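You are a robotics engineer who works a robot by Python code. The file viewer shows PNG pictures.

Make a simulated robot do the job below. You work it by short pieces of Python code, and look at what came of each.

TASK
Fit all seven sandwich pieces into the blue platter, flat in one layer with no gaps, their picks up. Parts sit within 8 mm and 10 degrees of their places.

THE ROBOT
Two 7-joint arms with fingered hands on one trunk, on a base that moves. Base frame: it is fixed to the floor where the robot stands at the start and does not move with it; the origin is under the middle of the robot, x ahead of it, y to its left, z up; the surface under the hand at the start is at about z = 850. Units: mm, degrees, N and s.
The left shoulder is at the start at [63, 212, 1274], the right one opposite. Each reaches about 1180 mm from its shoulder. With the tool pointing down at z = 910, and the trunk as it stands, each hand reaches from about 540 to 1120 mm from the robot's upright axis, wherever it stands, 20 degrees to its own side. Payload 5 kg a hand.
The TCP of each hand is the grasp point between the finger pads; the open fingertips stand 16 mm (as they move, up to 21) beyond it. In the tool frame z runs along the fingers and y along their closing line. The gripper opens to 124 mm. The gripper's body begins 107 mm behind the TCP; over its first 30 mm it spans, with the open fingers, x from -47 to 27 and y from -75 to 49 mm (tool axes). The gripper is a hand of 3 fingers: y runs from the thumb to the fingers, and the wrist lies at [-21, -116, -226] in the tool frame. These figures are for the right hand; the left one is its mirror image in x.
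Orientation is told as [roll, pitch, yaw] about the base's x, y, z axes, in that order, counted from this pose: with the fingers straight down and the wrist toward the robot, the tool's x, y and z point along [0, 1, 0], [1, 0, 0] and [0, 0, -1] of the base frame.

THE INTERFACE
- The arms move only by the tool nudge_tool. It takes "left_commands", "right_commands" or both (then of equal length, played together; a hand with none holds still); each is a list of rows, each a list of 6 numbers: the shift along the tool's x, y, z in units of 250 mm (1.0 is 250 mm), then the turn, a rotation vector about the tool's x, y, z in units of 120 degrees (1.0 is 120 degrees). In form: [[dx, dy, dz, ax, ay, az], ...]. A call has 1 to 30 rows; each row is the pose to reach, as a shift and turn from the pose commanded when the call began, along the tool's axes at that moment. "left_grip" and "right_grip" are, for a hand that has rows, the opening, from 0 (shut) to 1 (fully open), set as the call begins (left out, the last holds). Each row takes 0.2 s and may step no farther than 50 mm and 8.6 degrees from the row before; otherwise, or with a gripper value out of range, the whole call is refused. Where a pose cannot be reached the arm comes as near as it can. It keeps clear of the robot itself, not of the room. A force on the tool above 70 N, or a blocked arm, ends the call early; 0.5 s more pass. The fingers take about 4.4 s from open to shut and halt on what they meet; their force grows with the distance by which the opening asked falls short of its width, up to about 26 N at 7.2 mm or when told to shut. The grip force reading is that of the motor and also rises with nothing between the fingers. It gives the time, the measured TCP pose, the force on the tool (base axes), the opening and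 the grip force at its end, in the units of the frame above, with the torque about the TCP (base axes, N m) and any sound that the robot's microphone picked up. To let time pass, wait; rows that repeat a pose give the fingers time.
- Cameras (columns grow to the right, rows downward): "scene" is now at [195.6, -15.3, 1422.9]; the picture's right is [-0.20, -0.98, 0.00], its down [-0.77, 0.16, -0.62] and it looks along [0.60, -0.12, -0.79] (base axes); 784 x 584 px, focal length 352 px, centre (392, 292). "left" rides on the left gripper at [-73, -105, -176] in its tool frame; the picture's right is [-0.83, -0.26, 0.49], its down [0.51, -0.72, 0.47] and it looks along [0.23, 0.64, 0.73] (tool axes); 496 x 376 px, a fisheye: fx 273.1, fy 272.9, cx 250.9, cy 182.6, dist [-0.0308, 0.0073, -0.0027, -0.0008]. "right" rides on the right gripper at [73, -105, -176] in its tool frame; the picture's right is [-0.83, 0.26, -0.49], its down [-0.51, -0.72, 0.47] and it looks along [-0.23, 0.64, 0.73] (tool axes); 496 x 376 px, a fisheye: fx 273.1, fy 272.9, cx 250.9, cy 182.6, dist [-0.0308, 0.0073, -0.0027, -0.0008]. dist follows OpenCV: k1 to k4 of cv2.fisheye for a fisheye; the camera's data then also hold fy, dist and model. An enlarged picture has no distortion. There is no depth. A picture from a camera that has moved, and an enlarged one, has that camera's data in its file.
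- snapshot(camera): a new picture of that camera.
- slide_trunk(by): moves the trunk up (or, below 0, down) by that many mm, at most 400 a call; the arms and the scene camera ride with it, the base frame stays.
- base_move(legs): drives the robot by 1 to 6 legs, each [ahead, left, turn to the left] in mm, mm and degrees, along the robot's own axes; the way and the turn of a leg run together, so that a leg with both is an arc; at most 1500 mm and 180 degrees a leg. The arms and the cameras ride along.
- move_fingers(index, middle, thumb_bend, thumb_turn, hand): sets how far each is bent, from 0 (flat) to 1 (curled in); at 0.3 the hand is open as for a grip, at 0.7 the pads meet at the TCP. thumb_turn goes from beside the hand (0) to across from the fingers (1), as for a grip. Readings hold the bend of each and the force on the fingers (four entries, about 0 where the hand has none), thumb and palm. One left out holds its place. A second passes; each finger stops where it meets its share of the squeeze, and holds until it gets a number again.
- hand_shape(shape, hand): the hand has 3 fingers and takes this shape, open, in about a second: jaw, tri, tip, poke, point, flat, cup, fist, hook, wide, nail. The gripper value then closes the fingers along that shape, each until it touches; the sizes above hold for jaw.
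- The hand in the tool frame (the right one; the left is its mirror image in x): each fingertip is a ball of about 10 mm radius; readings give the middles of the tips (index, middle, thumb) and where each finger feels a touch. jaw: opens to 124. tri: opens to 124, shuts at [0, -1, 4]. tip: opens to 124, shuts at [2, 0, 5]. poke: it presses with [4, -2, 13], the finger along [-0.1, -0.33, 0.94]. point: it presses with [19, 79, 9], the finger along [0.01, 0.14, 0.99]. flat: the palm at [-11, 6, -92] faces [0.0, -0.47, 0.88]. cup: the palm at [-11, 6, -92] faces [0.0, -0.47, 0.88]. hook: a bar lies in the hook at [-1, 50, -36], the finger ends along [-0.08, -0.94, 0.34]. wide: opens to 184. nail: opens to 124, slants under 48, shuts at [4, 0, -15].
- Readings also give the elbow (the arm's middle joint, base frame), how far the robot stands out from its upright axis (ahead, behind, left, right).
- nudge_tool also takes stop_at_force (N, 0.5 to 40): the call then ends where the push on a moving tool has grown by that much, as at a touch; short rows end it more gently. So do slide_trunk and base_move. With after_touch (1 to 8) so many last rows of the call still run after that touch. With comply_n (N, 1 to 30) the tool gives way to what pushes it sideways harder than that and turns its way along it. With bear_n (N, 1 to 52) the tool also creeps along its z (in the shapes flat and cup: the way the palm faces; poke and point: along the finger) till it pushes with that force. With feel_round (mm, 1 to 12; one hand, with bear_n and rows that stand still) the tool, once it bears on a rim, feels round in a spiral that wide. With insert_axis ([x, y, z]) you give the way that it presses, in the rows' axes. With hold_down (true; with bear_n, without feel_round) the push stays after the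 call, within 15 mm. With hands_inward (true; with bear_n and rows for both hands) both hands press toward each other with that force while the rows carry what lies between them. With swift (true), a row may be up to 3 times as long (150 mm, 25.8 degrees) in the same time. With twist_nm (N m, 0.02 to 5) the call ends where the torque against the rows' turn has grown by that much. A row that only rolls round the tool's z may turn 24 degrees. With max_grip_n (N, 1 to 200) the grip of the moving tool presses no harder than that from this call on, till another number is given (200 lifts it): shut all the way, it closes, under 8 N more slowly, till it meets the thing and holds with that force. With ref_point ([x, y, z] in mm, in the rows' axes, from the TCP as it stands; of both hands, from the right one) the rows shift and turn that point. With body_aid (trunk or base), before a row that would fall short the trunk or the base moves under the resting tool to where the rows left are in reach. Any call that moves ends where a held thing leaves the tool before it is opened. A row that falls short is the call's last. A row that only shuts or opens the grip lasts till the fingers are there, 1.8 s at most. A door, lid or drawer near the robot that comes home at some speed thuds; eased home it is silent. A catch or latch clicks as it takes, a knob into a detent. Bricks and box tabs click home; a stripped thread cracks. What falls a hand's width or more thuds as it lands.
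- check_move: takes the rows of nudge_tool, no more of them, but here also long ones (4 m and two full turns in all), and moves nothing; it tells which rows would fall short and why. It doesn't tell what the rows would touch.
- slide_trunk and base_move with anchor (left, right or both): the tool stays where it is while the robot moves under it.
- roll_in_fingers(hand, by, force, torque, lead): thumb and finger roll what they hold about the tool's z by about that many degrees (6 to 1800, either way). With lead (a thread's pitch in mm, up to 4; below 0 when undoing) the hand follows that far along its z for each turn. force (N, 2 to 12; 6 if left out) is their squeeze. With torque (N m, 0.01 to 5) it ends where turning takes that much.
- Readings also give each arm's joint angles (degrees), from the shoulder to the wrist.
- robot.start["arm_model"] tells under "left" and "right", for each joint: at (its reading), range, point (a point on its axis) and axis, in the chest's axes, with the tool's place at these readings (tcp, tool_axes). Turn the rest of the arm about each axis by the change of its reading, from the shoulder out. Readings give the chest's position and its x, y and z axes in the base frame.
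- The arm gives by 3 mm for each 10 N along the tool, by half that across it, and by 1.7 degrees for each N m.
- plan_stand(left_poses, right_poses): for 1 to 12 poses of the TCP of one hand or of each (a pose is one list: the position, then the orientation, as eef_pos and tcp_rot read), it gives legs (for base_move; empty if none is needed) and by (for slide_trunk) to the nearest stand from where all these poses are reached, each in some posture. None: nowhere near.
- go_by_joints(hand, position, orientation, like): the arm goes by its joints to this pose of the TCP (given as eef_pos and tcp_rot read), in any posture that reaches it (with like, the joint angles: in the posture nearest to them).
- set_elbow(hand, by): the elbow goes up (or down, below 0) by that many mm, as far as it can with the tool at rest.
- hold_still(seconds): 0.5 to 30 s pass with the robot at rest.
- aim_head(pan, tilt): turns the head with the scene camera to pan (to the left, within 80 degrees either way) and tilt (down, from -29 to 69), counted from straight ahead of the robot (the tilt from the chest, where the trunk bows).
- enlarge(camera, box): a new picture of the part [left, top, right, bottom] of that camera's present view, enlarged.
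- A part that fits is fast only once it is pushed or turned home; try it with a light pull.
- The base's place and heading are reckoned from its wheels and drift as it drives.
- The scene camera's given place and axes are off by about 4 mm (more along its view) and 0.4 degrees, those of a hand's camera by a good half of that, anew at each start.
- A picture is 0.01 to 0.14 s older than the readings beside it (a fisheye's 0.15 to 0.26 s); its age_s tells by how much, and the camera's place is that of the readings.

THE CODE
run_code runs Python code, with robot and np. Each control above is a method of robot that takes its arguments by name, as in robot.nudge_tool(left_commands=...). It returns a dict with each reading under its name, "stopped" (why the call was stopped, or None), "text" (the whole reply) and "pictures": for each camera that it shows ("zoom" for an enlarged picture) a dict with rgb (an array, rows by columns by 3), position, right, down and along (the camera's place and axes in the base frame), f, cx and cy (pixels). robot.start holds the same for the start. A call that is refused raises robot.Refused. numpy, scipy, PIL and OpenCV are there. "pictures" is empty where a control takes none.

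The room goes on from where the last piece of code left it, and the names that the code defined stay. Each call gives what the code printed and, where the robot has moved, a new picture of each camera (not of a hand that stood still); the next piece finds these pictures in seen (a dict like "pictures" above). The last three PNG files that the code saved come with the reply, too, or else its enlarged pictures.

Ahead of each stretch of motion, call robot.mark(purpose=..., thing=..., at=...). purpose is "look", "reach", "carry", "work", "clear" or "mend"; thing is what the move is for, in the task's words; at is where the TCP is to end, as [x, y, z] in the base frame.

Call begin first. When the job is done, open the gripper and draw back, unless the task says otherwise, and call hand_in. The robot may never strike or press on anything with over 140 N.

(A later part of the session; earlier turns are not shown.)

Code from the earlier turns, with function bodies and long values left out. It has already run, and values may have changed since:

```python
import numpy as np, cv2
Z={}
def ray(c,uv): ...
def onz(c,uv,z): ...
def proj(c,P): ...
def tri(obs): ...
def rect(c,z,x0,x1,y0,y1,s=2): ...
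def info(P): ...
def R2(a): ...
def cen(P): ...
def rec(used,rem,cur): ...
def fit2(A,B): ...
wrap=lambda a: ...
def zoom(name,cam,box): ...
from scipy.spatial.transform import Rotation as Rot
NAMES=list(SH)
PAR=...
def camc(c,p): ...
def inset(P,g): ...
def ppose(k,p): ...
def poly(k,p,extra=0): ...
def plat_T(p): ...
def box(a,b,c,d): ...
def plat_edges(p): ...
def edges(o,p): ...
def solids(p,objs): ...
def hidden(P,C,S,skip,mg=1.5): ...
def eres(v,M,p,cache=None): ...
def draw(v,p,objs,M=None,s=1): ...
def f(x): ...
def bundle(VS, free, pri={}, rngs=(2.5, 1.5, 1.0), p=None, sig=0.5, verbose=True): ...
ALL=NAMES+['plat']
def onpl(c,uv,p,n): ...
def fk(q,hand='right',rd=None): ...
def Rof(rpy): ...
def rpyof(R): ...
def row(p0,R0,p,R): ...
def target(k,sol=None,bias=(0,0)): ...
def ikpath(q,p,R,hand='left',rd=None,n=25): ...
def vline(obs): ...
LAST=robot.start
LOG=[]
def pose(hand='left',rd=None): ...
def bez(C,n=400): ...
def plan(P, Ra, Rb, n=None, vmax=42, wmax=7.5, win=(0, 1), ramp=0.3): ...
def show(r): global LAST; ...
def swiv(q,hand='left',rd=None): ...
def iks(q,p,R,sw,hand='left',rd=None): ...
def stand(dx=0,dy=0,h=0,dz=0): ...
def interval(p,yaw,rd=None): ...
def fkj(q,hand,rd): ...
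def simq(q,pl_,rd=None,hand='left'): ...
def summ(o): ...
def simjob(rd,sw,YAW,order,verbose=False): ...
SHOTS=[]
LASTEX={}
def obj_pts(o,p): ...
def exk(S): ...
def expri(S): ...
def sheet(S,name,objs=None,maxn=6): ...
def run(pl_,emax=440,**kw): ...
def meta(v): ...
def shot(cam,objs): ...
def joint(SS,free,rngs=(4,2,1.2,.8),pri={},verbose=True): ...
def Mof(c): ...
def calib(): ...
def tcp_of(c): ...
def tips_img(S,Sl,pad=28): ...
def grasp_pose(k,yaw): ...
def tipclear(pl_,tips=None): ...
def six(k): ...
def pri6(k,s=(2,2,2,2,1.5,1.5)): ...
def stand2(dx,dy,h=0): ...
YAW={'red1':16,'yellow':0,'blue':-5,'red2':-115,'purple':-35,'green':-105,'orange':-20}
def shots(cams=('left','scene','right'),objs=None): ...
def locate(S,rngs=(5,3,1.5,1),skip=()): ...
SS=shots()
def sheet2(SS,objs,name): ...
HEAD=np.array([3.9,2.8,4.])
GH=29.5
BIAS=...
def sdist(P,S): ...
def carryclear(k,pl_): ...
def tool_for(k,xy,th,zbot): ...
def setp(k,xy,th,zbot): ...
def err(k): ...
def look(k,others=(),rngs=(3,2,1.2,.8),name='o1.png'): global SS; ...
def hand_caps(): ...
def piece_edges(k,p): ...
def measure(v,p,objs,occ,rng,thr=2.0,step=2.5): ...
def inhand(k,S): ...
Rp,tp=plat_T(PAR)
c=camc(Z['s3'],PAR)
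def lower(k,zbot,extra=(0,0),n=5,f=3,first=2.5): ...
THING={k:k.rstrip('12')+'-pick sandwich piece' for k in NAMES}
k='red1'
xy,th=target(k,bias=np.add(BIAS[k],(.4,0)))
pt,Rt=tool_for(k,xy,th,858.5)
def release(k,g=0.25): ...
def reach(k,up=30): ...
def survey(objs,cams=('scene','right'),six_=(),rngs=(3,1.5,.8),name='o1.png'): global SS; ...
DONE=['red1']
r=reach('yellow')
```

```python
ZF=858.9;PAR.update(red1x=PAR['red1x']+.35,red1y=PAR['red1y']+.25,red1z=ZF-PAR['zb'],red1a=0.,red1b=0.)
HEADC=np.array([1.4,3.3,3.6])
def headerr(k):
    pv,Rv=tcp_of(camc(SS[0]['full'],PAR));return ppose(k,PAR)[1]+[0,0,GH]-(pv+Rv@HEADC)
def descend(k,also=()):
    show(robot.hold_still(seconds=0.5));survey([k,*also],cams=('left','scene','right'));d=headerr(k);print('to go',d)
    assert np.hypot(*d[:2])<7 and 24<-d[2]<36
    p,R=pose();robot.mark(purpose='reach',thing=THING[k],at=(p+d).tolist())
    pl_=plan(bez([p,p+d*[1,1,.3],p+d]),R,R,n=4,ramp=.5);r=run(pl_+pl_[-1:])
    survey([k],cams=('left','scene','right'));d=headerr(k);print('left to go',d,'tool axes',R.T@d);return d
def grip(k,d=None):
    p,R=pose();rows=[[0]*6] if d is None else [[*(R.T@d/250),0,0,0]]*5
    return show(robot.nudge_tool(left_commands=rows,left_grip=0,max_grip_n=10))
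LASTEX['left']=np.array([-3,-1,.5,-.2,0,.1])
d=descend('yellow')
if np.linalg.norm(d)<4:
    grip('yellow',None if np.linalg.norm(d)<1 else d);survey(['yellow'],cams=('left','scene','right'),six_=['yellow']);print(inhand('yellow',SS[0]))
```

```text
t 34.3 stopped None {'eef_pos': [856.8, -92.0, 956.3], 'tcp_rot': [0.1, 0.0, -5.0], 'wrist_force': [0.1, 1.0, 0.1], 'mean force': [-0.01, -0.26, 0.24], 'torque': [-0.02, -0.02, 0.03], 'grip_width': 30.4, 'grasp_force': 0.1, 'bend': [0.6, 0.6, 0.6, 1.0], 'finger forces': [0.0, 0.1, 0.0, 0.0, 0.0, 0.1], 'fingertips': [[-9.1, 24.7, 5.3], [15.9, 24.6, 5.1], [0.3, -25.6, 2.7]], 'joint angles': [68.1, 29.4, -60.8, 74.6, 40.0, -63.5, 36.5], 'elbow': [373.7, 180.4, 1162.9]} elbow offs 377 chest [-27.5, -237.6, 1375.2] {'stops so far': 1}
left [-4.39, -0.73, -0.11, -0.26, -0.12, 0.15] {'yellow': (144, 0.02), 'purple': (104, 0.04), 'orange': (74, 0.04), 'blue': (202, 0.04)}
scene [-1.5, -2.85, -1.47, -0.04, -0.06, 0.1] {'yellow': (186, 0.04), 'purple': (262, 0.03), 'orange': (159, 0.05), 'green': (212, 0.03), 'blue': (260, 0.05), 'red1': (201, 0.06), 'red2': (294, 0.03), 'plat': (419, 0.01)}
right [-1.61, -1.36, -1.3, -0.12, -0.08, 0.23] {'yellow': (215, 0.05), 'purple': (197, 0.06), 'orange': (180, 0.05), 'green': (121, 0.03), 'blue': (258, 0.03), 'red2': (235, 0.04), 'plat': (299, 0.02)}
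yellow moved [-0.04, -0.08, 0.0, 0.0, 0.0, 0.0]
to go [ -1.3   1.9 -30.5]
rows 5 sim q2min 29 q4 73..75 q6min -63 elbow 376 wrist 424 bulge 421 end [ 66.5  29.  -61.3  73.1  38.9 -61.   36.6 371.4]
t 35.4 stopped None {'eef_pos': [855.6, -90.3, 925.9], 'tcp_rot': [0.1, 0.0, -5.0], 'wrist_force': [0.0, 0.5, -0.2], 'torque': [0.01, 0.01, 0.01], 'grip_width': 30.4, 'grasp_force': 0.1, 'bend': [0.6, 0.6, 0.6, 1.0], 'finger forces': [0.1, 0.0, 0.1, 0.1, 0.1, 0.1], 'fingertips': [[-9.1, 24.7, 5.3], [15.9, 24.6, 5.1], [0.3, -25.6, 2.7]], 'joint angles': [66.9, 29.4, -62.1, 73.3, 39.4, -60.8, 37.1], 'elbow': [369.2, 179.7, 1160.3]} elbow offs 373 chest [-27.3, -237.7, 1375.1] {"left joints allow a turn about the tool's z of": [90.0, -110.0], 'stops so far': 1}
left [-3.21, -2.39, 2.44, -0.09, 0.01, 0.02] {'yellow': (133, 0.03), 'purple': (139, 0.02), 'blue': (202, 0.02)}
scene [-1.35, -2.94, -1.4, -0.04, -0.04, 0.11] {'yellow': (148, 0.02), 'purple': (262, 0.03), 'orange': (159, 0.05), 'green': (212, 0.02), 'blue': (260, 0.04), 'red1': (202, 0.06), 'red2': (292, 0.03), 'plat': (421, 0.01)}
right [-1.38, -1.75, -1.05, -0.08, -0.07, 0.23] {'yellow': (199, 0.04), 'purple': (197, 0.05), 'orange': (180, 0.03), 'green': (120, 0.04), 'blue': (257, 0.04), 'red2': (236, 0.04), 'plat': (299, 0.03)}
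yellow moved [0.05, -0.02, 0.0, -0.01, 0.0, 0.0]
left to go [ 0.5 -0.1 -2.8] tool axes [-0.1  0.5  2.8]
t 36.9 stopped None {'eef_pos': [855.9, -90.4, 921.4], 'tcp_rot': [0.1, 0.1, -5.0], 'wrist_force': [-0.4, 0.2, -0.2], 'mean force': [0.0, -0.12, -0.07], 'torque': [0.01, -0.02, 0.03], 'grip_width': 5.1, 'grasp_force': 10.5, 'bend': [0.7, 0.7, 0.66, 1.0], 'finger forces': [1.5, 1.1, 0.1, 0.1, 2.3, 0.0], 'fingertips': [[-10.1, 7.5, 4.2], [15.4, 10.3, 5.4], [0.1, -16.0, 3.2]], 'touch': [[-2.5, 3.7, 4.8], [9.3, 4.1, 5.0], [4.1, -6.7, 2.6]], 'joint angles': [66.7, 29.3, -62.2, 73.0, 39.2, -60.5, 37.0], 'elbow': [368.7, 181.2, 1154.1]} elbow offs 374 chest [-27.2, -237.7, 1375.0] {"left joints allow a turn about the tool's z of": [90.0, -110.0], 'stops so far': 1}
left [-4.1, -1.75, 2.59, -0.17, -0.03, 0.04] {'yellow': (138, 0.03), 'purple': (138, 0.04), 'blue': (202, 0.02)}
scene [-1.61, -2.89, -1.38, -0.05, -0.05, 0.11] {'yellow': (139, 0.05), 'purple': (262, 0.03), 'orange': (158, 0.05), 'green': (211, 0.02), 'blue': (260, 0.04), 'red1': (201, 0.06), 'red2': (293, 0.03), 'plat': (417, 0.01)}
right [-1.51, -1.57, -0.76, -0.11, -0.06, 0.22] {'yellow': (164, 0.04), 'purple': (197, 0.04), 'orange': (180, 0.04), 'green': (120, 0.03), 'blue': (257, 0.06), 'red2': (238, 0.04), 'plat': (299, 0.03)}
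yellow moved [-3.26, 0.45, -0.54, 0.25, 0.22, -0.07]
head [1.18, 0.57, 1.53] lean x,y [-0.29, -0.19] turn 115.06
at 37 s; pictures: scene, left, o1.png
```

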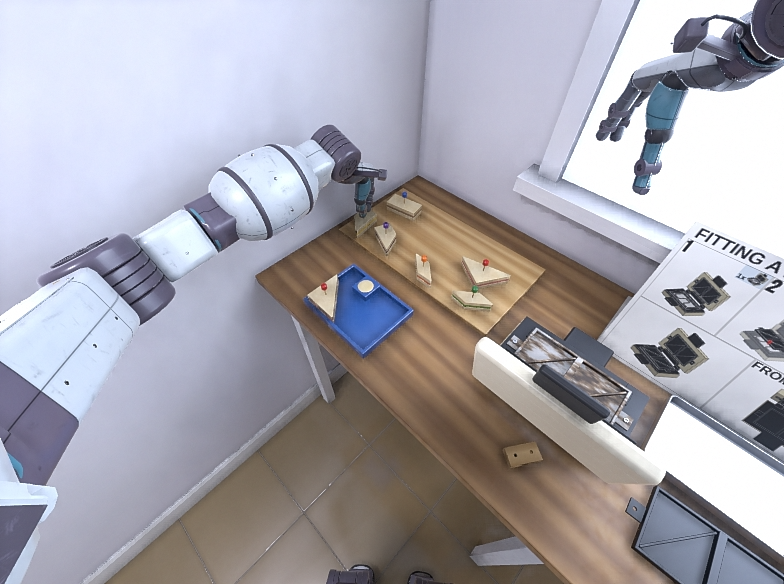

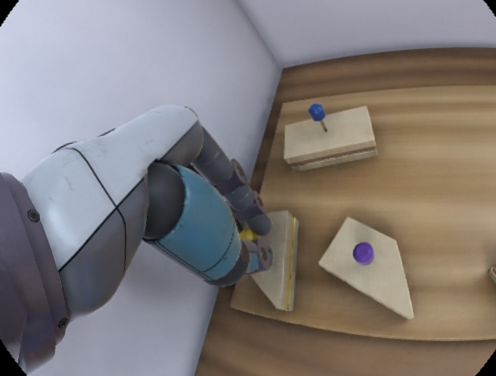

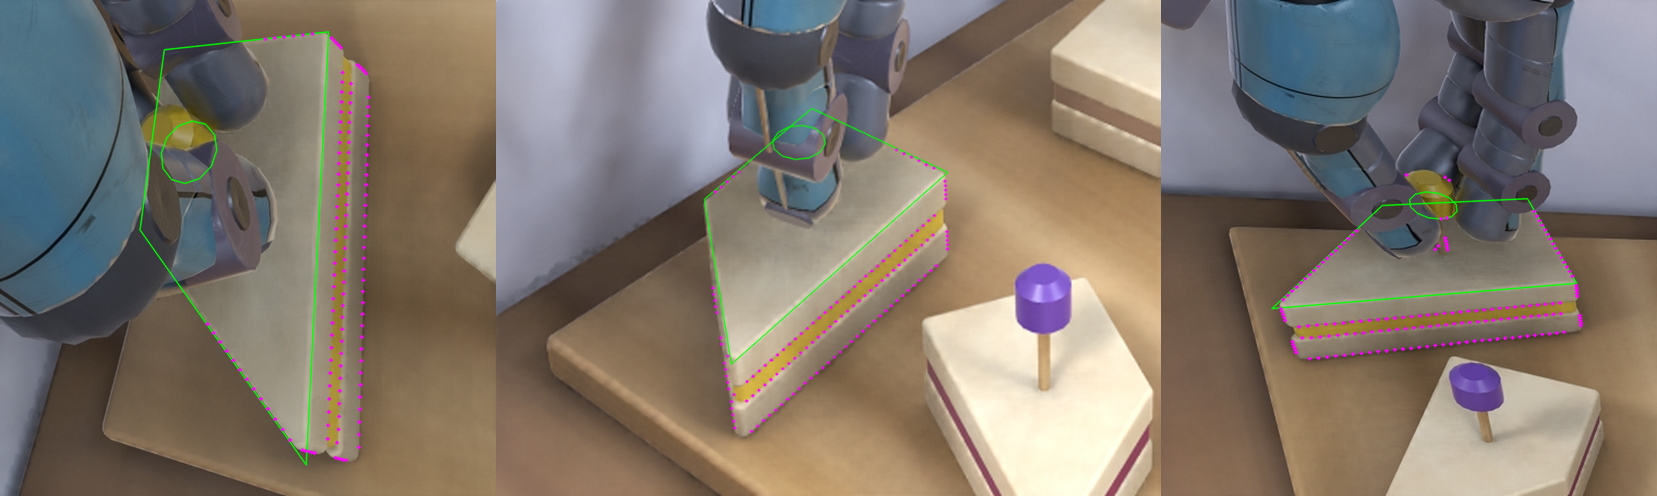

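```python
def carry(k,zh=892.5,top=60,minclear=8):
    xy,th=target(k,bias=BIAS[k]);pt,Rt=tool_for(k,xy,th,zh);p,R=pose()
    for top in range(top,140,8):
        z=p[2]+top;pl_=plan(bez([p,[*p[:2],z],[*p[:2],z],[*pt[:2],z],pt]),R,Rt,win=(.14,.93),vmax=38,wmax=7)
        n=len(pl_);full=carryclear(k,pl_)
        mid=carryclear2(k,pl_)
        if min(mid.values(),default=99)>=minclear and min(full.values(),default=99)>3.5: break
    else: raise Exception('no path')
    print('top',top,full,mid,'end rpy',rpyof(Rt))
    robot.mark(purpose='carry',thing=THING[k],at=(pt-[0,0,zh-ZF]).tolist())
    r=run(pl_);setp(k,xy,th,zh)
    if r['stopped'] is None:
        show(robot.hold_still(seconds=0.5));LASTEX['left']=np.array([-.8,-1.8,1.2,-.13,.15,.13]);look(k,rngs=(4,2,1.2,.8));print(inhand(k,SS[0]))
def carryclear2(k,pl_):
    # clearance in transit only (more than 25 mm from both ends)
    p,R=pose();Rk,t=ppose(k,PAR);Q=poly(k,PAR);B=np.vstack([np.linspace(Q[i-1],Q[i],25)*s for i in range(len(Q)) for s in (1,.75,.5,.2)]);B=np.c_[B,np.full(len(B),-PAR['h'])]@Rk.T+t
    pw=t+Rk@[0,0,GH]-R@HEAD;B=(B-pw)@R;S=solids(PAR,[o for o in ALL if o!=k]);m={};e=pl_[-1][0];pl_=[(p,R)]+pl_
    for (a,Ra),(b,Rb) in zip(pl_,pl_[1:]):
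        for s in (.25,.5,.75,1):
            c=a*(1-s)+b*s
            if np.linalg.norm(c-p)<38 or np.linalg.norm(c-e)<25: continue
            for o,d in sdist((a+B@Ra.T)*(1-s)+(b+B@Rb.T)*s+pw-p,S).items(): m[o]=min(m.get(o,99),d)
    return {o:round(float(d),1) for o,d in m.items() if d<25}
carry('yellow')
```

```text
top 60 {'purple': 16.3, 'red1': 5.7, 'plat': 16.7} {'purple': 15.2, 'red1': 19.7} end rpy [ -0.1   0.2 -14.4]
rows 9 sim q2min 30 q4 74..111 q6min -68 elbow 407 wrist 425 bulge 421 end [ 57.   48.5 -61.8 111.3  38.5 -66.9  44.9 404.4]
t 39.3 stopped None {'eef_pos': [645.7, -83.2, 951.0], 'tcp_rot': [-0.2, -0.2, -14.3], 'wrist_force': [-0.1, -0.2, -0.2], 'torque': [0.01, 0.0, -0.01], 'grip_width': 5.5, 'grasp_force': 10.2, 'bend': [0.71, 0.7, 0.67, 1.0], 'finger forces': [4.9, 6.2, 0.0, 0.1, 7.6, 0.0], 'fingertips': [[-8.6, 6.7, 3.7], [14.7, 10.3, 4.5], [-1.2, -12.7, 2.5]], 'touch': [[-1.7, 4.6, 4.1], [10.3, 6.4, 3.7], [2.9, -7.1, 3.2]], 'joint angles': [57.0, 48.5, -61.9, 111.3, 38.1, -66.7, 45.2], 'elbow': [256.6, 313.4, 1156.3]} elbow offs 405 chest [-27.9, -237.3, 1374.3] {"left joints allow a turn about the tool's z of": [210.0, -120.0], 'stops so far': 1}
t 39.8 stopped None {'eef_pos': [645.3, -83.3, 950.5], 'tcp_rot': [-0.2, -0.1, -14.3], 'wrist_force': [0.2, 0.4, 0.0], 'mean force': [-0.14, 0.06, -0.62], 'torque': [0.02, 0.0, 0.01], 'grip_width': 5.5, 'grasp_force': 10.3, 'bend': [0.71, 0.7, 0.67, 1.0], 'finger forces': [5.0, 6.0, 0.0, 0.1, 7.7, 0.1], 'fingertips': [[-8.6, 6.7, 3.7], [14.7, 10.3, 4.5], [-1.2, -12.7, 2.5]], 'touch': [[-2.7, 4.6, 4.1], [10.0, 6.6, 4.2], [3.5, -5.8, 3.1]], 'joint angles': [57.0, 48.5, -61.9, 111.3, 38.2, -66.8, 45.1], 'elbow': [258.5, 310.5, 1157.3]} elbow offs 404 chest [-28.2, -237.3, 1374.2] {'stops so far': 1}
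left [-1.49, -2.03, 0.96, -0.15, 0.05, 0.13] {'yellow': (138, 0.02), 'purple': (210, 0.07), 'orange': (214, 0.04), 'green': (156, 0.06), 'blue': (234, 0.04), 'red1': (205, 0.04), 'red2': (226, 0.02), 'plat': (82, 0.04)}
scene [-1.74, -2.83, -1.44, -0.05, -0.06, 0.11] {'yellow': (151, 0.02), 'purple': (260, 0.03), 'orange': (162, 0.06), 'green': (211, 0.02), 'blue': (260, 0.05), 'red1': (180, 0.08), 'red2': (293, 0.03), 'plat': (382, 0.01)}
right [-2.26, -1.33, -0.84, -0.13, -0.09, 0.22] {'purple': (194, 0.05), 'orange': (180, 0.03), 'green': (119, 0.03), 'blue': (257, 0.04), 'red2': (238, 0.04), 'plat': (280, 0.03)}
yellow: off (platter axes) -1.85,1.37 turn 2.09 tilt -0.93,1.44 bottom 892.73
head [1.53, 1.51, -0.18] lean x,y [1.01, 1.11] turn 113.11
at 40 s; pictures: scene, left, o1.png
```

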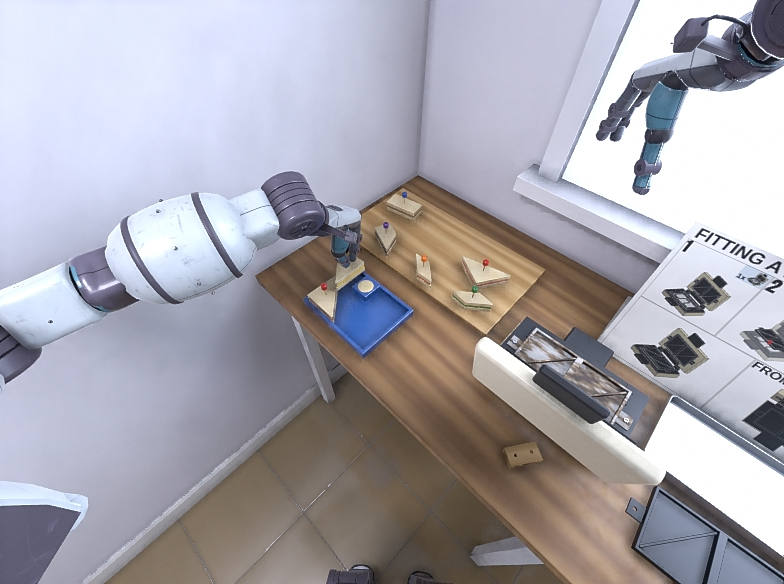

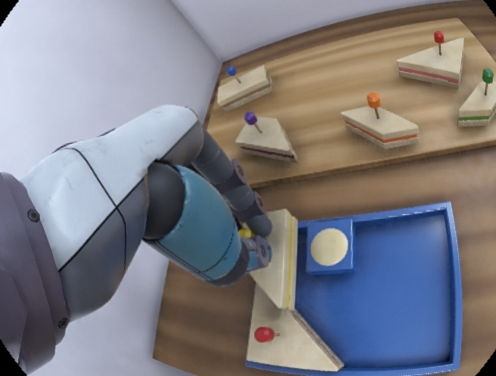

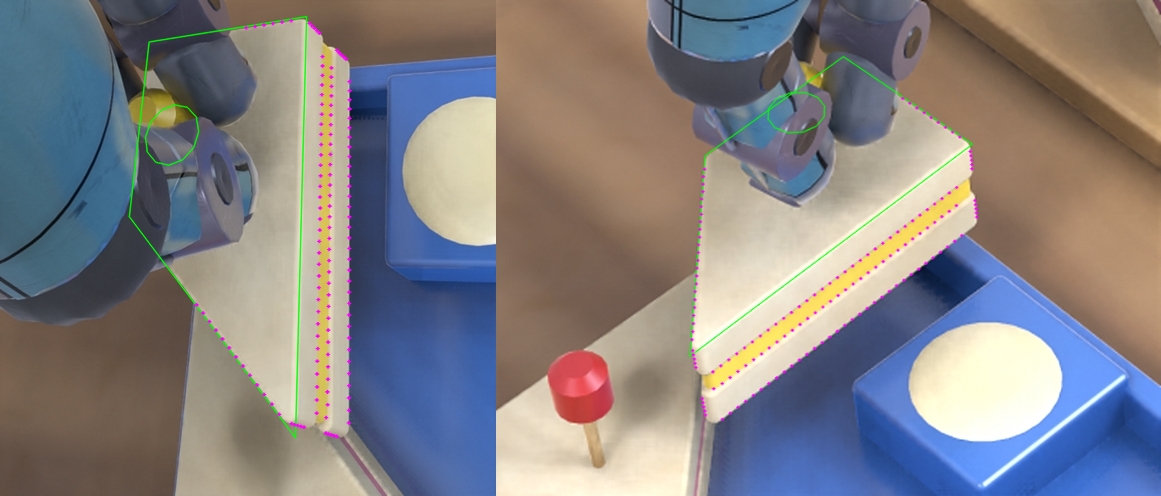

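```python
def gaps(k,p=None):
    p=p or PAR;Rk,t=ppose(k,p);Q=poly(k,p,1.8);B=np.vstack([np.linspace(Q[i-1],Q[i],150) for i in range(len(Q))]);B=np.c_[B,np.full(len(B),-p['h'])]@Rk.T+t;out={}
    for i,(id_,R,t,Q,z0,z1) in enumerate(solids(p,['plat']+[o for o in DONE if o!=k])):
        if id_[1] in('stem','head'): continue
        rc=1.8 if id_[1]=='body' else 0;Q=np.float32(inset(Q,rc));o=(B-t)@R
        d=min(-cv2.pointPolygonTest(Q,(float(a),float(b)),True) for a,b,_ in o)-1.8-rc
        if d<6: out[['wall-X','wall+X','wall-Y','wall+Y','cup'][i] if id_[0]=='plat' else id_[0]]=round(d,2)
    return out
def step(k,zbot,others=(),**kw):
    lower(k,zbot,**kw);show(robot.hold_still(seconds=0.5));look(k,others);print(inhand(k,SS[0]),gaps(k))
step('yellow',878.5,others=['red1'],extra=(.4,.4),n=4)
```

```text
rows 4 sim q2min 49 q4 111..112 q6min -65 elbow 404 wrist 310 bulge 336 end [ 55.9  48.7 -62.8 111.4  36.  -64.5  44.  401.6]
t 41.1 stopped None {'eef_pos': [640.8, -84.2, 934.5], 'tcp_rot': [0.9, -1.3, -16.4], 'wrist_force': [1.1, -0.2, -1.1], 'torque': [0.01, -0.01, 0.01], 'grip_width': 5.5, 'grasp_force': 10.4, 'bend': [0.71, 0.7, 0.67, 1.0], 'finger forces': [5.0, 6.2, 0.1, 0.0, 7.6, 0.0], 'fingertips': [[-8.6, 6.7, 3.7], [14.7, 10.3, 4.5], [-1.2, -12.7, 2.5]], 'touch': [[-2.1, 4.4, 3.2], [9.9, 6.3, 4.2], [2.6, -5.7, 3.1]], 'joint angles': [55.6, 48.7, -62.5, 111.5, 36.0, -64.4, 44.1], 'elbow': [253.1, 312.5, 1147.7]} elbow offs 402 chest [-27.6, -238.2, 1374.9] {"left joints allow a turn about the tool's z of": [210.0, -70.0], 'stops so far': 1}
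t 41.6 stopped None {'eef_pos': [640.9, -84.1, 934.3], 'tcp_rot': [0.9, -1.3, -16.4], 'wrist_force': [-0.1, 0.1, -1.3], 'mean force': [-0.26, 0.16, -0.47], 'torque': [0.02, -0.01, 0.03], 'grip_width': 5.5, 'grasp_force': 9.6, 'bend': [0.71, 0.7, 0.67, 1.0], 'finger forces': [5.0, 6.1, 0.0, 0.1, 7.5, 0.0], 'fingertips': [[-8.6, 6.7, 3.7], [14.7, 10.3, 4.5], [-1.2, -12.7, 2.5]], 'touch': [[-1.8, 4.5, 3.9], [9.8, 6.0, 4.2], [3.3, -7.1, 3.2]], 'joint angles': [55.6, 48.7, -62.5, 111.5, 35.9, -64.4, 44.1], 'elbow': [253.1, 312.5, 1147.7]} elbow offs 402 chest [-27.5, -238.3, 1374.9] {'stops so far': 1}
left [-0.7, -1.5, -0.6, -0.16, 0.15, 0.18] {'yellow': (138, 0.03), 'purple': (194, 0.03), 'orange': (218, 0.05), 'green': (213, 0.04), 'blue': (230, 0.06), 'red1': (193, 0.04), 'red2': (215, 0.02), 'plat': (81, 0.04)}
scene [-1.51, -3.03, -1.49, -0.03, -0.05, 0.11] {'yellow': (148, 0.02), 'purple': (262, 0.03), 'orange': (162, 0.04), 'green': (212, 0.02), 'blue': (259, 0.04), 'red1': (174, 0.03), 'red2': (293, 0.03), 'plat': (381, 0.01)}
right [-1.5, -1.23, -0.9, -0.14, -0.05, 0.22] {'purple': (194, 0.06), 'orange': (180, 0.06), 'green': (119, 0.04), 'blue': (258, 0.03), 'red2': (238, 0.05), 'plat': (279, 0.03)}
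yellow: off (platter axes) 0.82,0.08 turn 0.14 tilt -0.37,0.20 bottom 877.92
red1: off (platter axes) 0.05,0.36 turn -0.14 tilt 0.00,0.00 bottom 858.90
head [1.61, 1.58, -0.18] lean x,y [1.11, 1.25] turn 113.06 {'wall-X': 2.24, 'wall+Y': 1.03, 'cup': 0.28, 'red1': 2.93}
at 42 s; pictures: scene, left, o1.png
```

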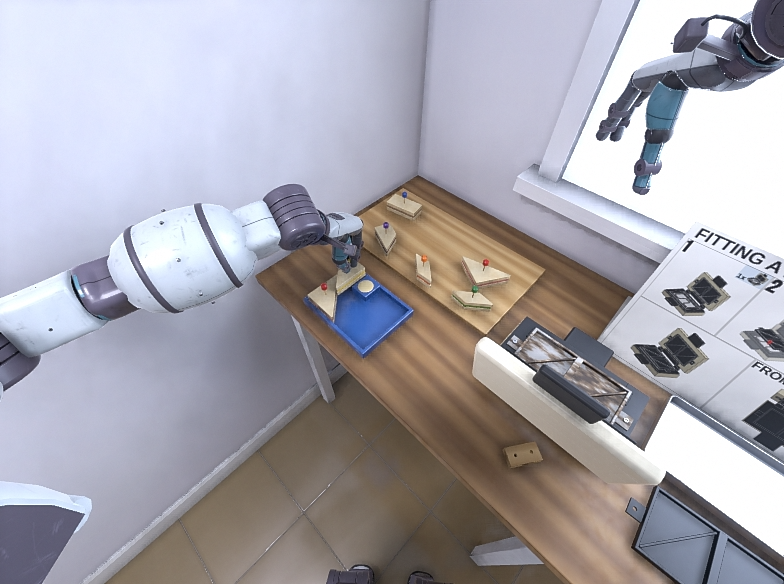

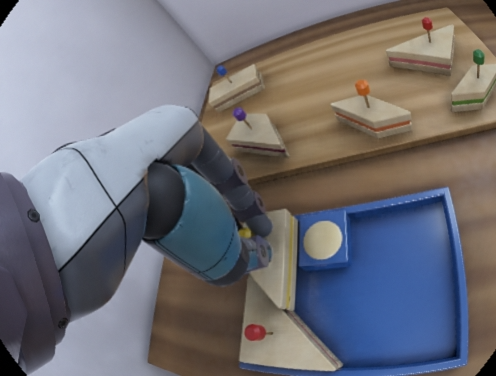

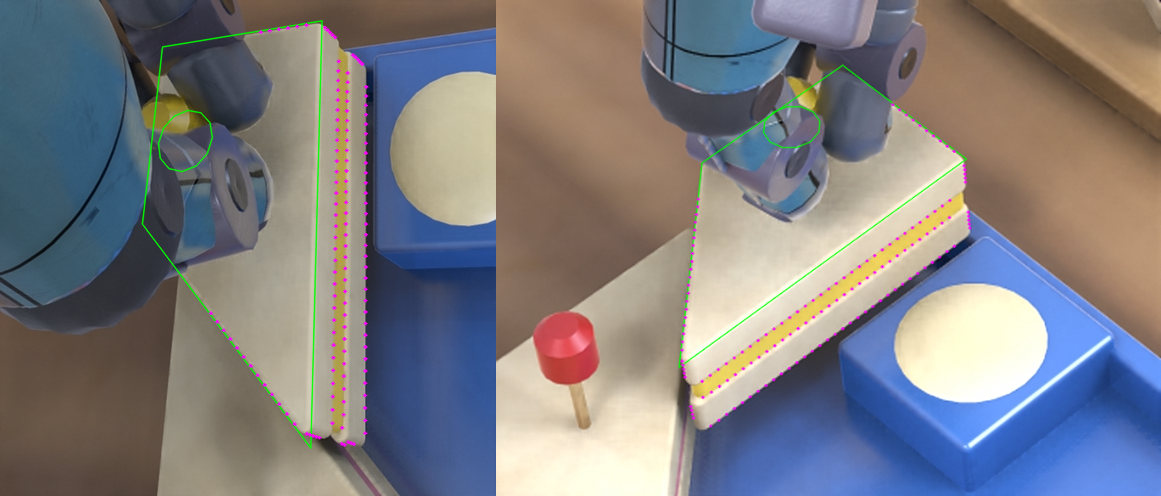

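```python
step('yellow',ZF-.3,extra=(0,-.3),n=6,first=1.2)
```

```text
rows 6 sim q2min 48 q4 110..111 q6min -64 elbow 401 wrist 309 bulge 334 end [ 54.5  48.3 -63.2 110.3  34.3 -63.   44.  397.1]
t 43.1 stopped stopped in row 5 (left hand): the force on the tool changed by as much as was asked; the commanded pose now lies on the row's line, as far along as the tool got {'eef_pos': [639.6, -84.6, 927.8], 'tcp_rot': [1.3, -1.1, -16.8], 'wrist_force': [-0.6, -0.6, -0.3], 'torque': [0.02, -0.01, -0.03], 'grip_width': 4.6, 'grasp_force': 10.0, 'bend': [0.71, 0.7, 0.67, 1.0], 'finger forces': [5.7, 6.5, 0.1, 0.1, 7.3, 0.1], 'fingertips': [[-7.7, 6.7, 4.2], [16.2, 9.9, 5.0], [-0.4, -14.4, 2.2]], 'touch': [[-2.2, 3.9, 3.9], [9.9, 4.4, 3.4], [2.6, -6.1, 2.7]], 'joint angles': [55.3, 48.5, -62.8, 111.1, 35.5, -64.1, 43.5], 'elbow': [250.4, 310.0, 1144.6]} elbow offs 399 chest [-27.5, -238.2, 1374.9] {"left joints allow a turn about the tool's z of": [210.0, -70.0], 'stops so far': 1, 'stopped in row 5 (left hand)': "the force on the tool changed by as much as was asked; the commanded pose now lies on the row's line, as far along as the tool got"}
t 43.6 stopped None {'eef_pos': [639.5, -84.6, 927.7], 'tcp_rot': [1.3, -1.1, -16.8], 'wrist_force': [-0.5, -0.2, 0.7], 'mean force': [-0.36, 0.02, 0.44], 'torque': [-0.03, 0.02, -0.01], 'grip_width': 4.6, 'grasp_force': 9.9, 'bend': [0.71, 0.7, 0.67, 1.0], 'finger forces': [5.6, 6.5, 0.0, 0.0, 7.3, 0.0], 'fingertips': [[-7.7, 6.7, 4.2], [16.2, 9.9, 5.0], [-0.4, -14.4, 2.2]], 'touch': [[-1.8, 3.7, 4.1], [10.7, 4.8, 5.0], [3.0, -5.9, 3.8]], 'joint angles': [55.3, 48.5, -62.8, 111.1, 35.5, -64.1, 43.5], 'elbow': [250.4, 310.0, 1144.6]} elbow offs 399 chest [-27.6, -238.3, 1374.9] {'stops so far': 1}
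left [-2.12, -1.53, 0.73, -0.21, -0.0, 0.1] {'yellow': (136, 0.02), 'purple': (191, 0.06), 'orange': (220, 0.04), 'green': (217, 0.05), 'blue': (225, 0.07), 'red1': (190, 0.03), 'red2': (216, 0.02), 'plat': (75, 0.02)}
scene [-1.41, -3.02, -1.55, -0.04, -0.05, 0.11] {'yellow': (134, 0.04), 'purple': (261, 0.03), 'orange': (162, 0.04), 'green': (212, 0.02), 'blue': (260, 0.04), 'red1': (172, 0.03), 'red2': (293, 0.03), 'plat': (382, 0.0)}
right [-1.61, -1.72, -1.07, -0.1, -0.06, 0.22] {'purple': (194, 0.05), 'orange': (180, 0.03), 'green': (119, 0.03), 'blue': (258, 0.03), 'red2': (238, 0.04), 'plat': (274, 0.03)}
yellow: off (platter axes) -0.67,-0.33 turn 1.88 tilt 2.57,-2.29 bottom 871.11
head [1.89, 1.25, -0.1] lean x,y [-1.92, -0.44] turn 110.80 {'wall-X': -2.09, 'wall+Y': 0.86, 'cup': 3.35, 'red1': 0.22}
at 44 s; pictures: scene, left, o1.png
```

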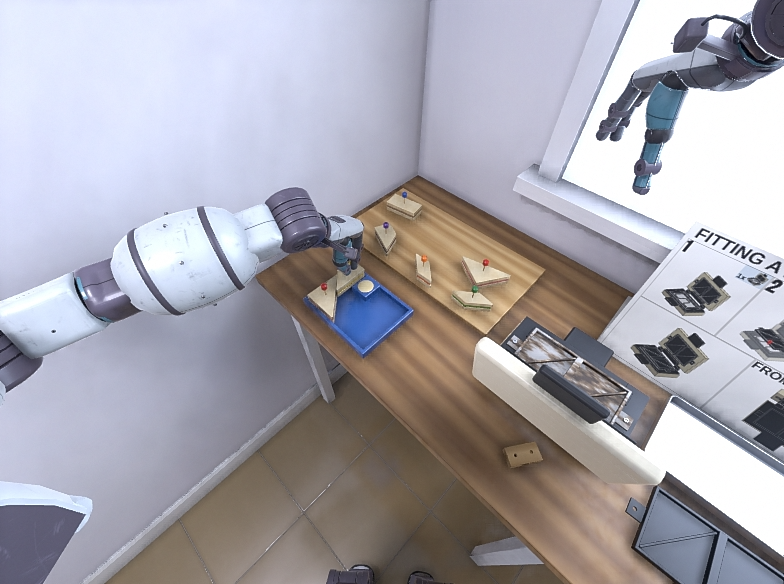

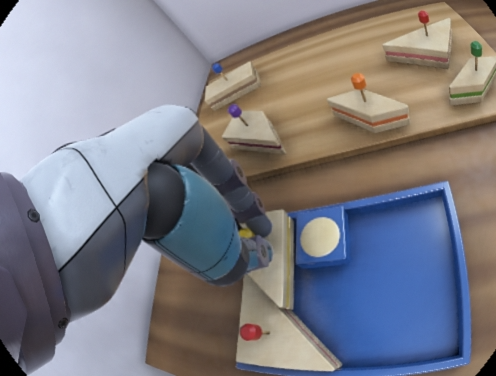

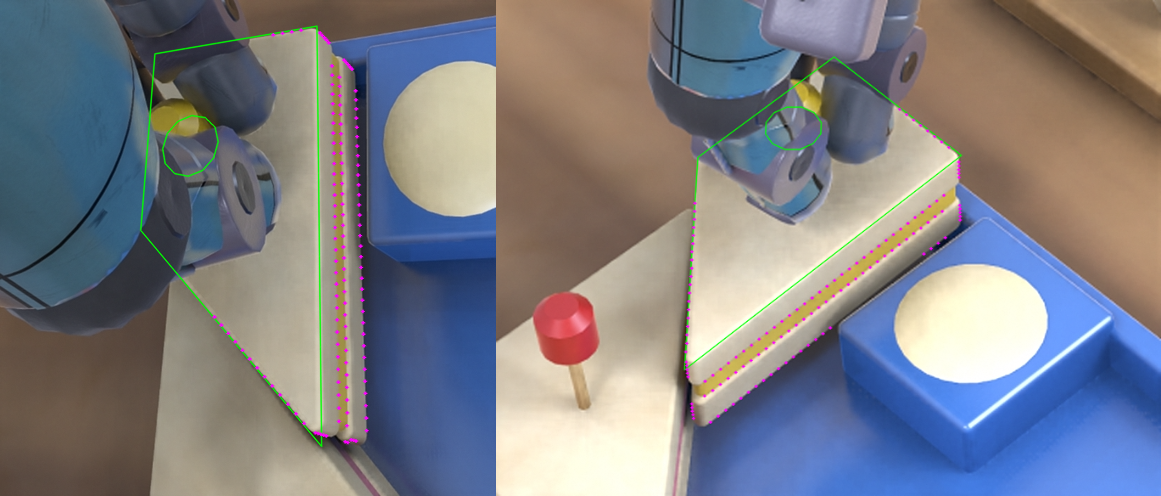

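```python
print('hand before/after',R2(PAR['pth']).T@(tcp_of(SS[0]['fit'])[0]-tcp_of(SHOTS[-6]['fit'])[0])[:2])
k='yellow';xy,th=target(k,bias=np.add(BIAS[k],(0,-.3)));pt,Rt=tool_for(k,xy,th,873.5);p,R=pose();print('cmd',R2(PAR['pth']).T@(pt-p)[:2],pt[2]-p[2])
robot.mark(purpose='mend',thing=THING[k],at=pt.tolist())
r=run([(p+[0,0,2],R),(pt,Rot.from_matrix([R,Rt]).mean().as_matrix()),(pt,Rt)],stop_at_force=4);setp(k,xy,th,873.5)
show(robot.hold_still(seconds=0.5));look(k,['red1']);print(inhand(k,SS[0]),gaps(k))
print('hand before/after',R2(PAR['pth']).T@(tcp_of(SS[0]['fit'])[0]-tcp_of(SHOTS[-6]['fit'])[0])[:2])
```

```text
hand before/after [ 0.6 -0.1]
cmd [-1.4 -0. ] 2.723579635776332
rows 3 sim q2min 49 q4 110..111 q6min -64 elbow 402 wrist 328 bulge 349 end [ 56.   49.2 -62.3 109.5  41.7 -61.8  40.  402.5]
t 44.7 stopped None {'eef_pos': [641.5, -84.0, 931.4], 'tcp_rot': [-1.7, 0.3, -18.7], 'wrist_force': [0.0, -0.3, -0.2], 'torque': [0.01, -0.01, 0.02], 'grip_width': 4.2, 'grasp_force': 9.8, 'bend': [0.71, 0.7, 0.67, 1.0], 'finger forces': [5.9, 7.9, 0.1, 0.0, 7.8, 0.0], 'fingertips': [[-7.7, 6.7, 4.2], [14.9, 10.2, 5.2], [0.4, -13.8, 3.1]], 'touch': [[-1.6, 3.6, 3.8], [9.4, 4.4, 4.0], [2.9, -5.8, 3.6]], 'joint angles': [55.9, 49.1, -62.2, 109.7, 41.3, -61.9, 40.2], 'elbow': [251.8, 313.7, 1155.1]} elbow offs 402 chest [-27.3, -238.3, 1374.9] {"left joints allow a turn about the tool's z of": [200.0, -130.0], 'stops so far': 1}
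t 45.2 stopped None {'eef_pos': [641.3, -83.8, 931.1], 'tcp_rot': [-1.7, 0.1, -18.4], 'wrist_force': [0.0, -0.1, -0.6], 'mean force': [-0.02, 0.0, -0.46], 'torque': [-0.04, -0.01, 0.02], 'grip_width': 4.2, 'grasp_force': 10.2, 'bend': [0.71, 0.7, 0.67, 1.0], 'finger forces': [5.8, 7.9, 0.1, 0.1, 7.8, 0.0], 'fingertips': [[-7.7, 6.7, 4.2], [14.9, 10.2, 5.2], [0.4, -13.8, 3.1]], 'touch': [[-2.9, 4.0, 4.3], [9.3, 5.8, 5.3], [3.5, -6.9, 3.0]], 'joint angles': [55.8, 49.1, -62.1, 109.7, 41.3, -61.9, 40.2], 'elbow': [251.8, 313.7, 1155.1]} elbow offs 402 chest [-27.4, -238.2, 1374.9] {'stops so far': 1}
left [-2.19, -2.56, 0.91, -0.19, 0.09, 0.12] {'yellow': (124, 0.03), 'purple': (179, 0.03), 'orange': (220, 0.03), 'green': (169, 0.07), 'blue': (226, 0.07), 'red1': (143, 0.04), 'red2': (229, 0.04), 'plat': (75, 0.02)}
scene [-1.62, -2.97, -1.55, -0.04, -0.06, 0.11] {'yellow': (131, 0.03), 'purple': (260, 0.03), 'orange': (163, 0.05), 'green': (211, 0.02), 'blue': (259, 0.05), 'red1': (175, 0.03), 'red2': (293, 0.03), 'plat': (381, 0.01)}
right [-1.75, -1.59, -0.9, -0.11, -0.06, 0.22] {'purple': (194, 0.04), 'orange': (180, 0.03), 'green': (119, 0.03), 'blue': (257, 0.04), 'red2': (238, 0.04), 'plat': (275, 0.03)}
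yellow: off (platter axes) -0.15,-0.69 turn -1.59 tilt -0.22,1.43 bottom 873.68
red1: off (platter axes) -0.03,0.12 turn 0.29 tilt 0.00,0.00 bottom 858.90
head [1.86, 1.49, 0.18] lean x,y [-1.14, 0.89] turn 112.53 {'wall-X': 1.43, 'wall+Y': 1.71, 'cup': 0.01, 'red1': 0.63}
hand before/after [-1.8 -0.1]
at 45 s; pictures: scene, left, o1.png
```

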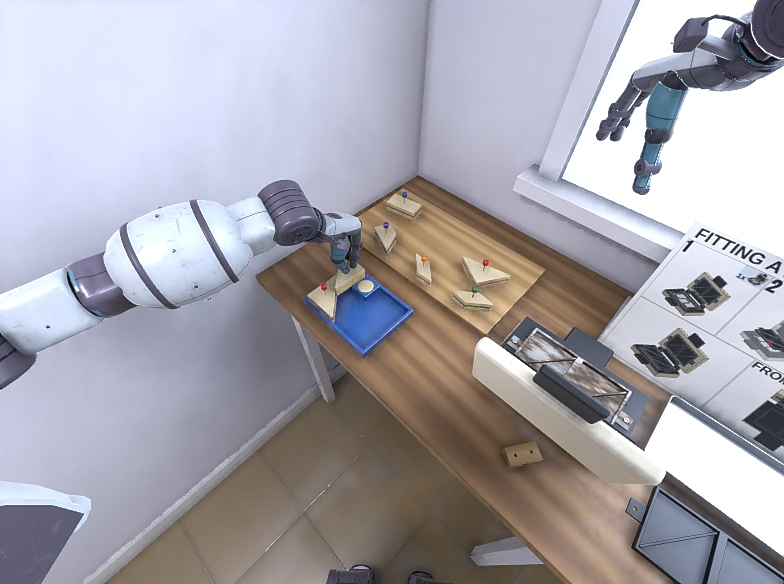

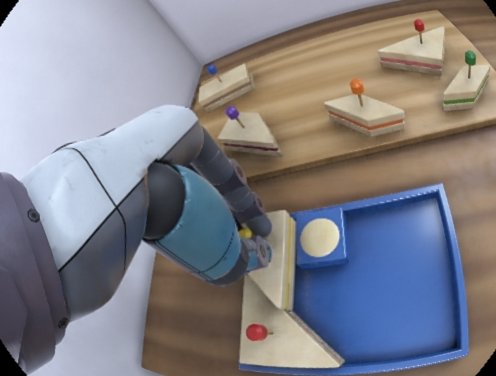

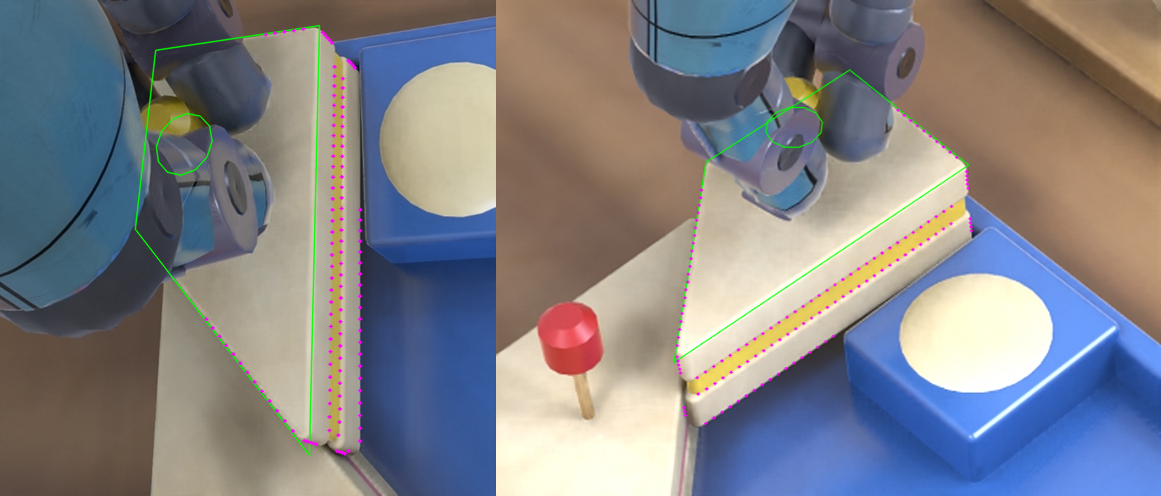

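```python
def glide(k,zbot,prof,extra=(0,0),f=2.5,purpose='carry'):
    # prof: (mm down, share of the correction) for the first rows; then on to zbot
    xy,th=target(k,bias=np.add(BIAS[k],extra));pt,Rt=tool_for(k,xy,th,zbot);p,R=pose();dz=p[2]-pt[2];rv=Rot.from_matrix(Rt@R.T).as_rotvec()
    prof=list(prof);n=int(np.ceil((dz-prof[-1][0]-1.5)/4.5))
    if n>0: prof+=[(z,min(1,prof[-1][1]+(i+1)/2)) for i,z in enumerate(np.linspace(prof[-1][0],dz-1.5,n+1)[1:])]
    prof+=[(dz,1)]
    robot.mark(purpose=purpose,thing=THING[k],at=pt.tolist());print('cmd',R2(PAR['pth']).T@(pt-p)[:2],-dz,np.degrees(rv))
    r=run([(p+(pt-p)*[a,a,0]-[0,0,z],Rot.from_rotvec(rv*a).as_matrix()@R) for z,a in prof],stop_at_force=f);setp(k,xy,th,zbot+(r['left_eef_pos'][2]-pt[2] if r['stopped'] else 0))
    b=SS[0]['fit'];show(robot.hold_still(seconds=0.5));look(k,[o for o in DONE if o!=k]);print(inhand(k,SS[0]),gaps(k))
    d=tcp_of(SS[0]['fit'])[0]-tcp_of(b)[0];print('hand went',R2(PAR['pth']).T@d[:2],round(d[2],1),np.degrees(Rot.from_matrix(Mof(SS[0]['fit'])@Mof(b).T).as_rotvec()));return r
r=glide('yellow',ZF-.3,[(1.5,.15),(3.5,.3),(6,.6)],extra=(.3,-.2))
```

```text
cmd [1.1 0. ] -15.182792760861503 [ 0.2 -1.4  1.6]
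rows 6 sim q2min 49 q4 110..110 q6min -62 elbow 401 wrist 325 bulge 347 end [ 54.   48.7 -62.3 109.9  36.8 -61.2  43.2 397. ]
t 46.7 stopped None {'eef_pos': [639.9, -83.9, 915.8], 'tcp_rot': [-1.1, -1.2, -16.8], 'wrist_force': [0.3, 1.5, 0.2], 'torque': [-0.01, 0.01, 0.0], 'grip_width': 4.2, 'grasp_force': 9.7, 'bend': [0.71, 0.7, 0.67, 1.0], 'finger forces': [6.0, 7.9, 0.1, 0.0, 8.1, 0.0], 'fingertips': [[-7.7, 6.7, 4.2], [14.9, 10.2, 5.2], [0.4, -13.8, 3.1]], 'touch': [[-1.5, 3.9, 3.8], [9.7, 5.0, 4.6], [3.1, -6.6, 3.6]], 'joint angles': [53.9, 48.7, -62.2, 109.8, 37.0, -61.1, 42.9], 'elbow': [244.5, 312.5, 1143.3]} elbow offs 397 chest [-27.7, -238.2, 1374.9] {"left joints allow a turn about the tool's z of": [210.0, -130.0], 'stops so far': 1}
t 47.2 stopped None {'eef_pos': [640.0, -83.9, 915.7], 'tcp_rot': [-1.1, -1.2, -16.8], 'wrist_force': [-1.0, 0.4, 0.9], 'mean force': [-0.63, 0.3, 1.18], 'torque': [-0.05, 0.01, -0.04], 'grip_width': 4.2, 'grasp_force': 10.0, 'bend': [0.71, 0.7, 0.67, 1.0], 'finger forces': [5.7, 7.8, 0.0, 0.0, 8.1, 0.1], 'fingertips': [[-7.7, 6.7, 4.2], [15.0, 9.5, 4.4], [0.4, -13.8, 3.1]], 'touch': [[-2.1, 4.2, 4.1], [9.7, 5.2, 3.7], [2.6, -6.4, 3.6]], 'joint angles': [54.0, 48.7, -62.2, 109.8, 37.0, -61.2, 42.9], 'elbow': [244.5, 312.5, 1143.3]} elbow offs 397 chest [-27.7, -238.3, 1374.9] {'stops so far': 1}
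left [-1.72, -2.03, 0.52, -0.06, 0.01, 0.11] {'yellow': (96, 0.03), 'purple': (193, 0.04), 'orange': (218, 0.03), 'green': (217, 0.06), 'blue': (222, 0.06), 'red1': (187, 0.06), 'red2': (213, 0.03), 'plat': (74, 0.04)}
scene [-1.47, -3.16, -1.5, -0.03, -0.05, 0.11] {'yellow': (108, 0.03), 'purple': (262, 0.03), 'orange': (163, 0.04), 'green': (212, 0.02), 'blue': (260, 0.05), 'red1': (171, 0.04), 'red2': (294, 0.03), 'plat': (379, 0.07)}
right [-1.6, -1.22, -0.9, -0.14, -0.06, 0.21] {'purple': (194, 0.05), 'orange': (180, 0.06), 'green': (118, 0.03), 'blue': (258, 0.03), 'red2': (237, 0.05), 'plat': (279, 0.03)}
yellow: off (platter axes) 0.23,-0.22 turn -0.18 tilt -0.23,-0.07 bottom 858.53
red1: off (platter axes) -0.18,0.05 turn 0.27 tilt 0.00,0.00 bottom 858.90
head [2.04, 1.6, 0.5] lean x,y [-1.05, 0.78] turn 112.70 {'wall-X': 1.57, 'wall+Y': 1.23, 'cup': 0.93, 'red1': 2.67}
hand went [ 1.1 -0.1] -14.9 [ 0.1 -1.4  1.6]
at 47 s; pictures: scene, left, o1.png
```

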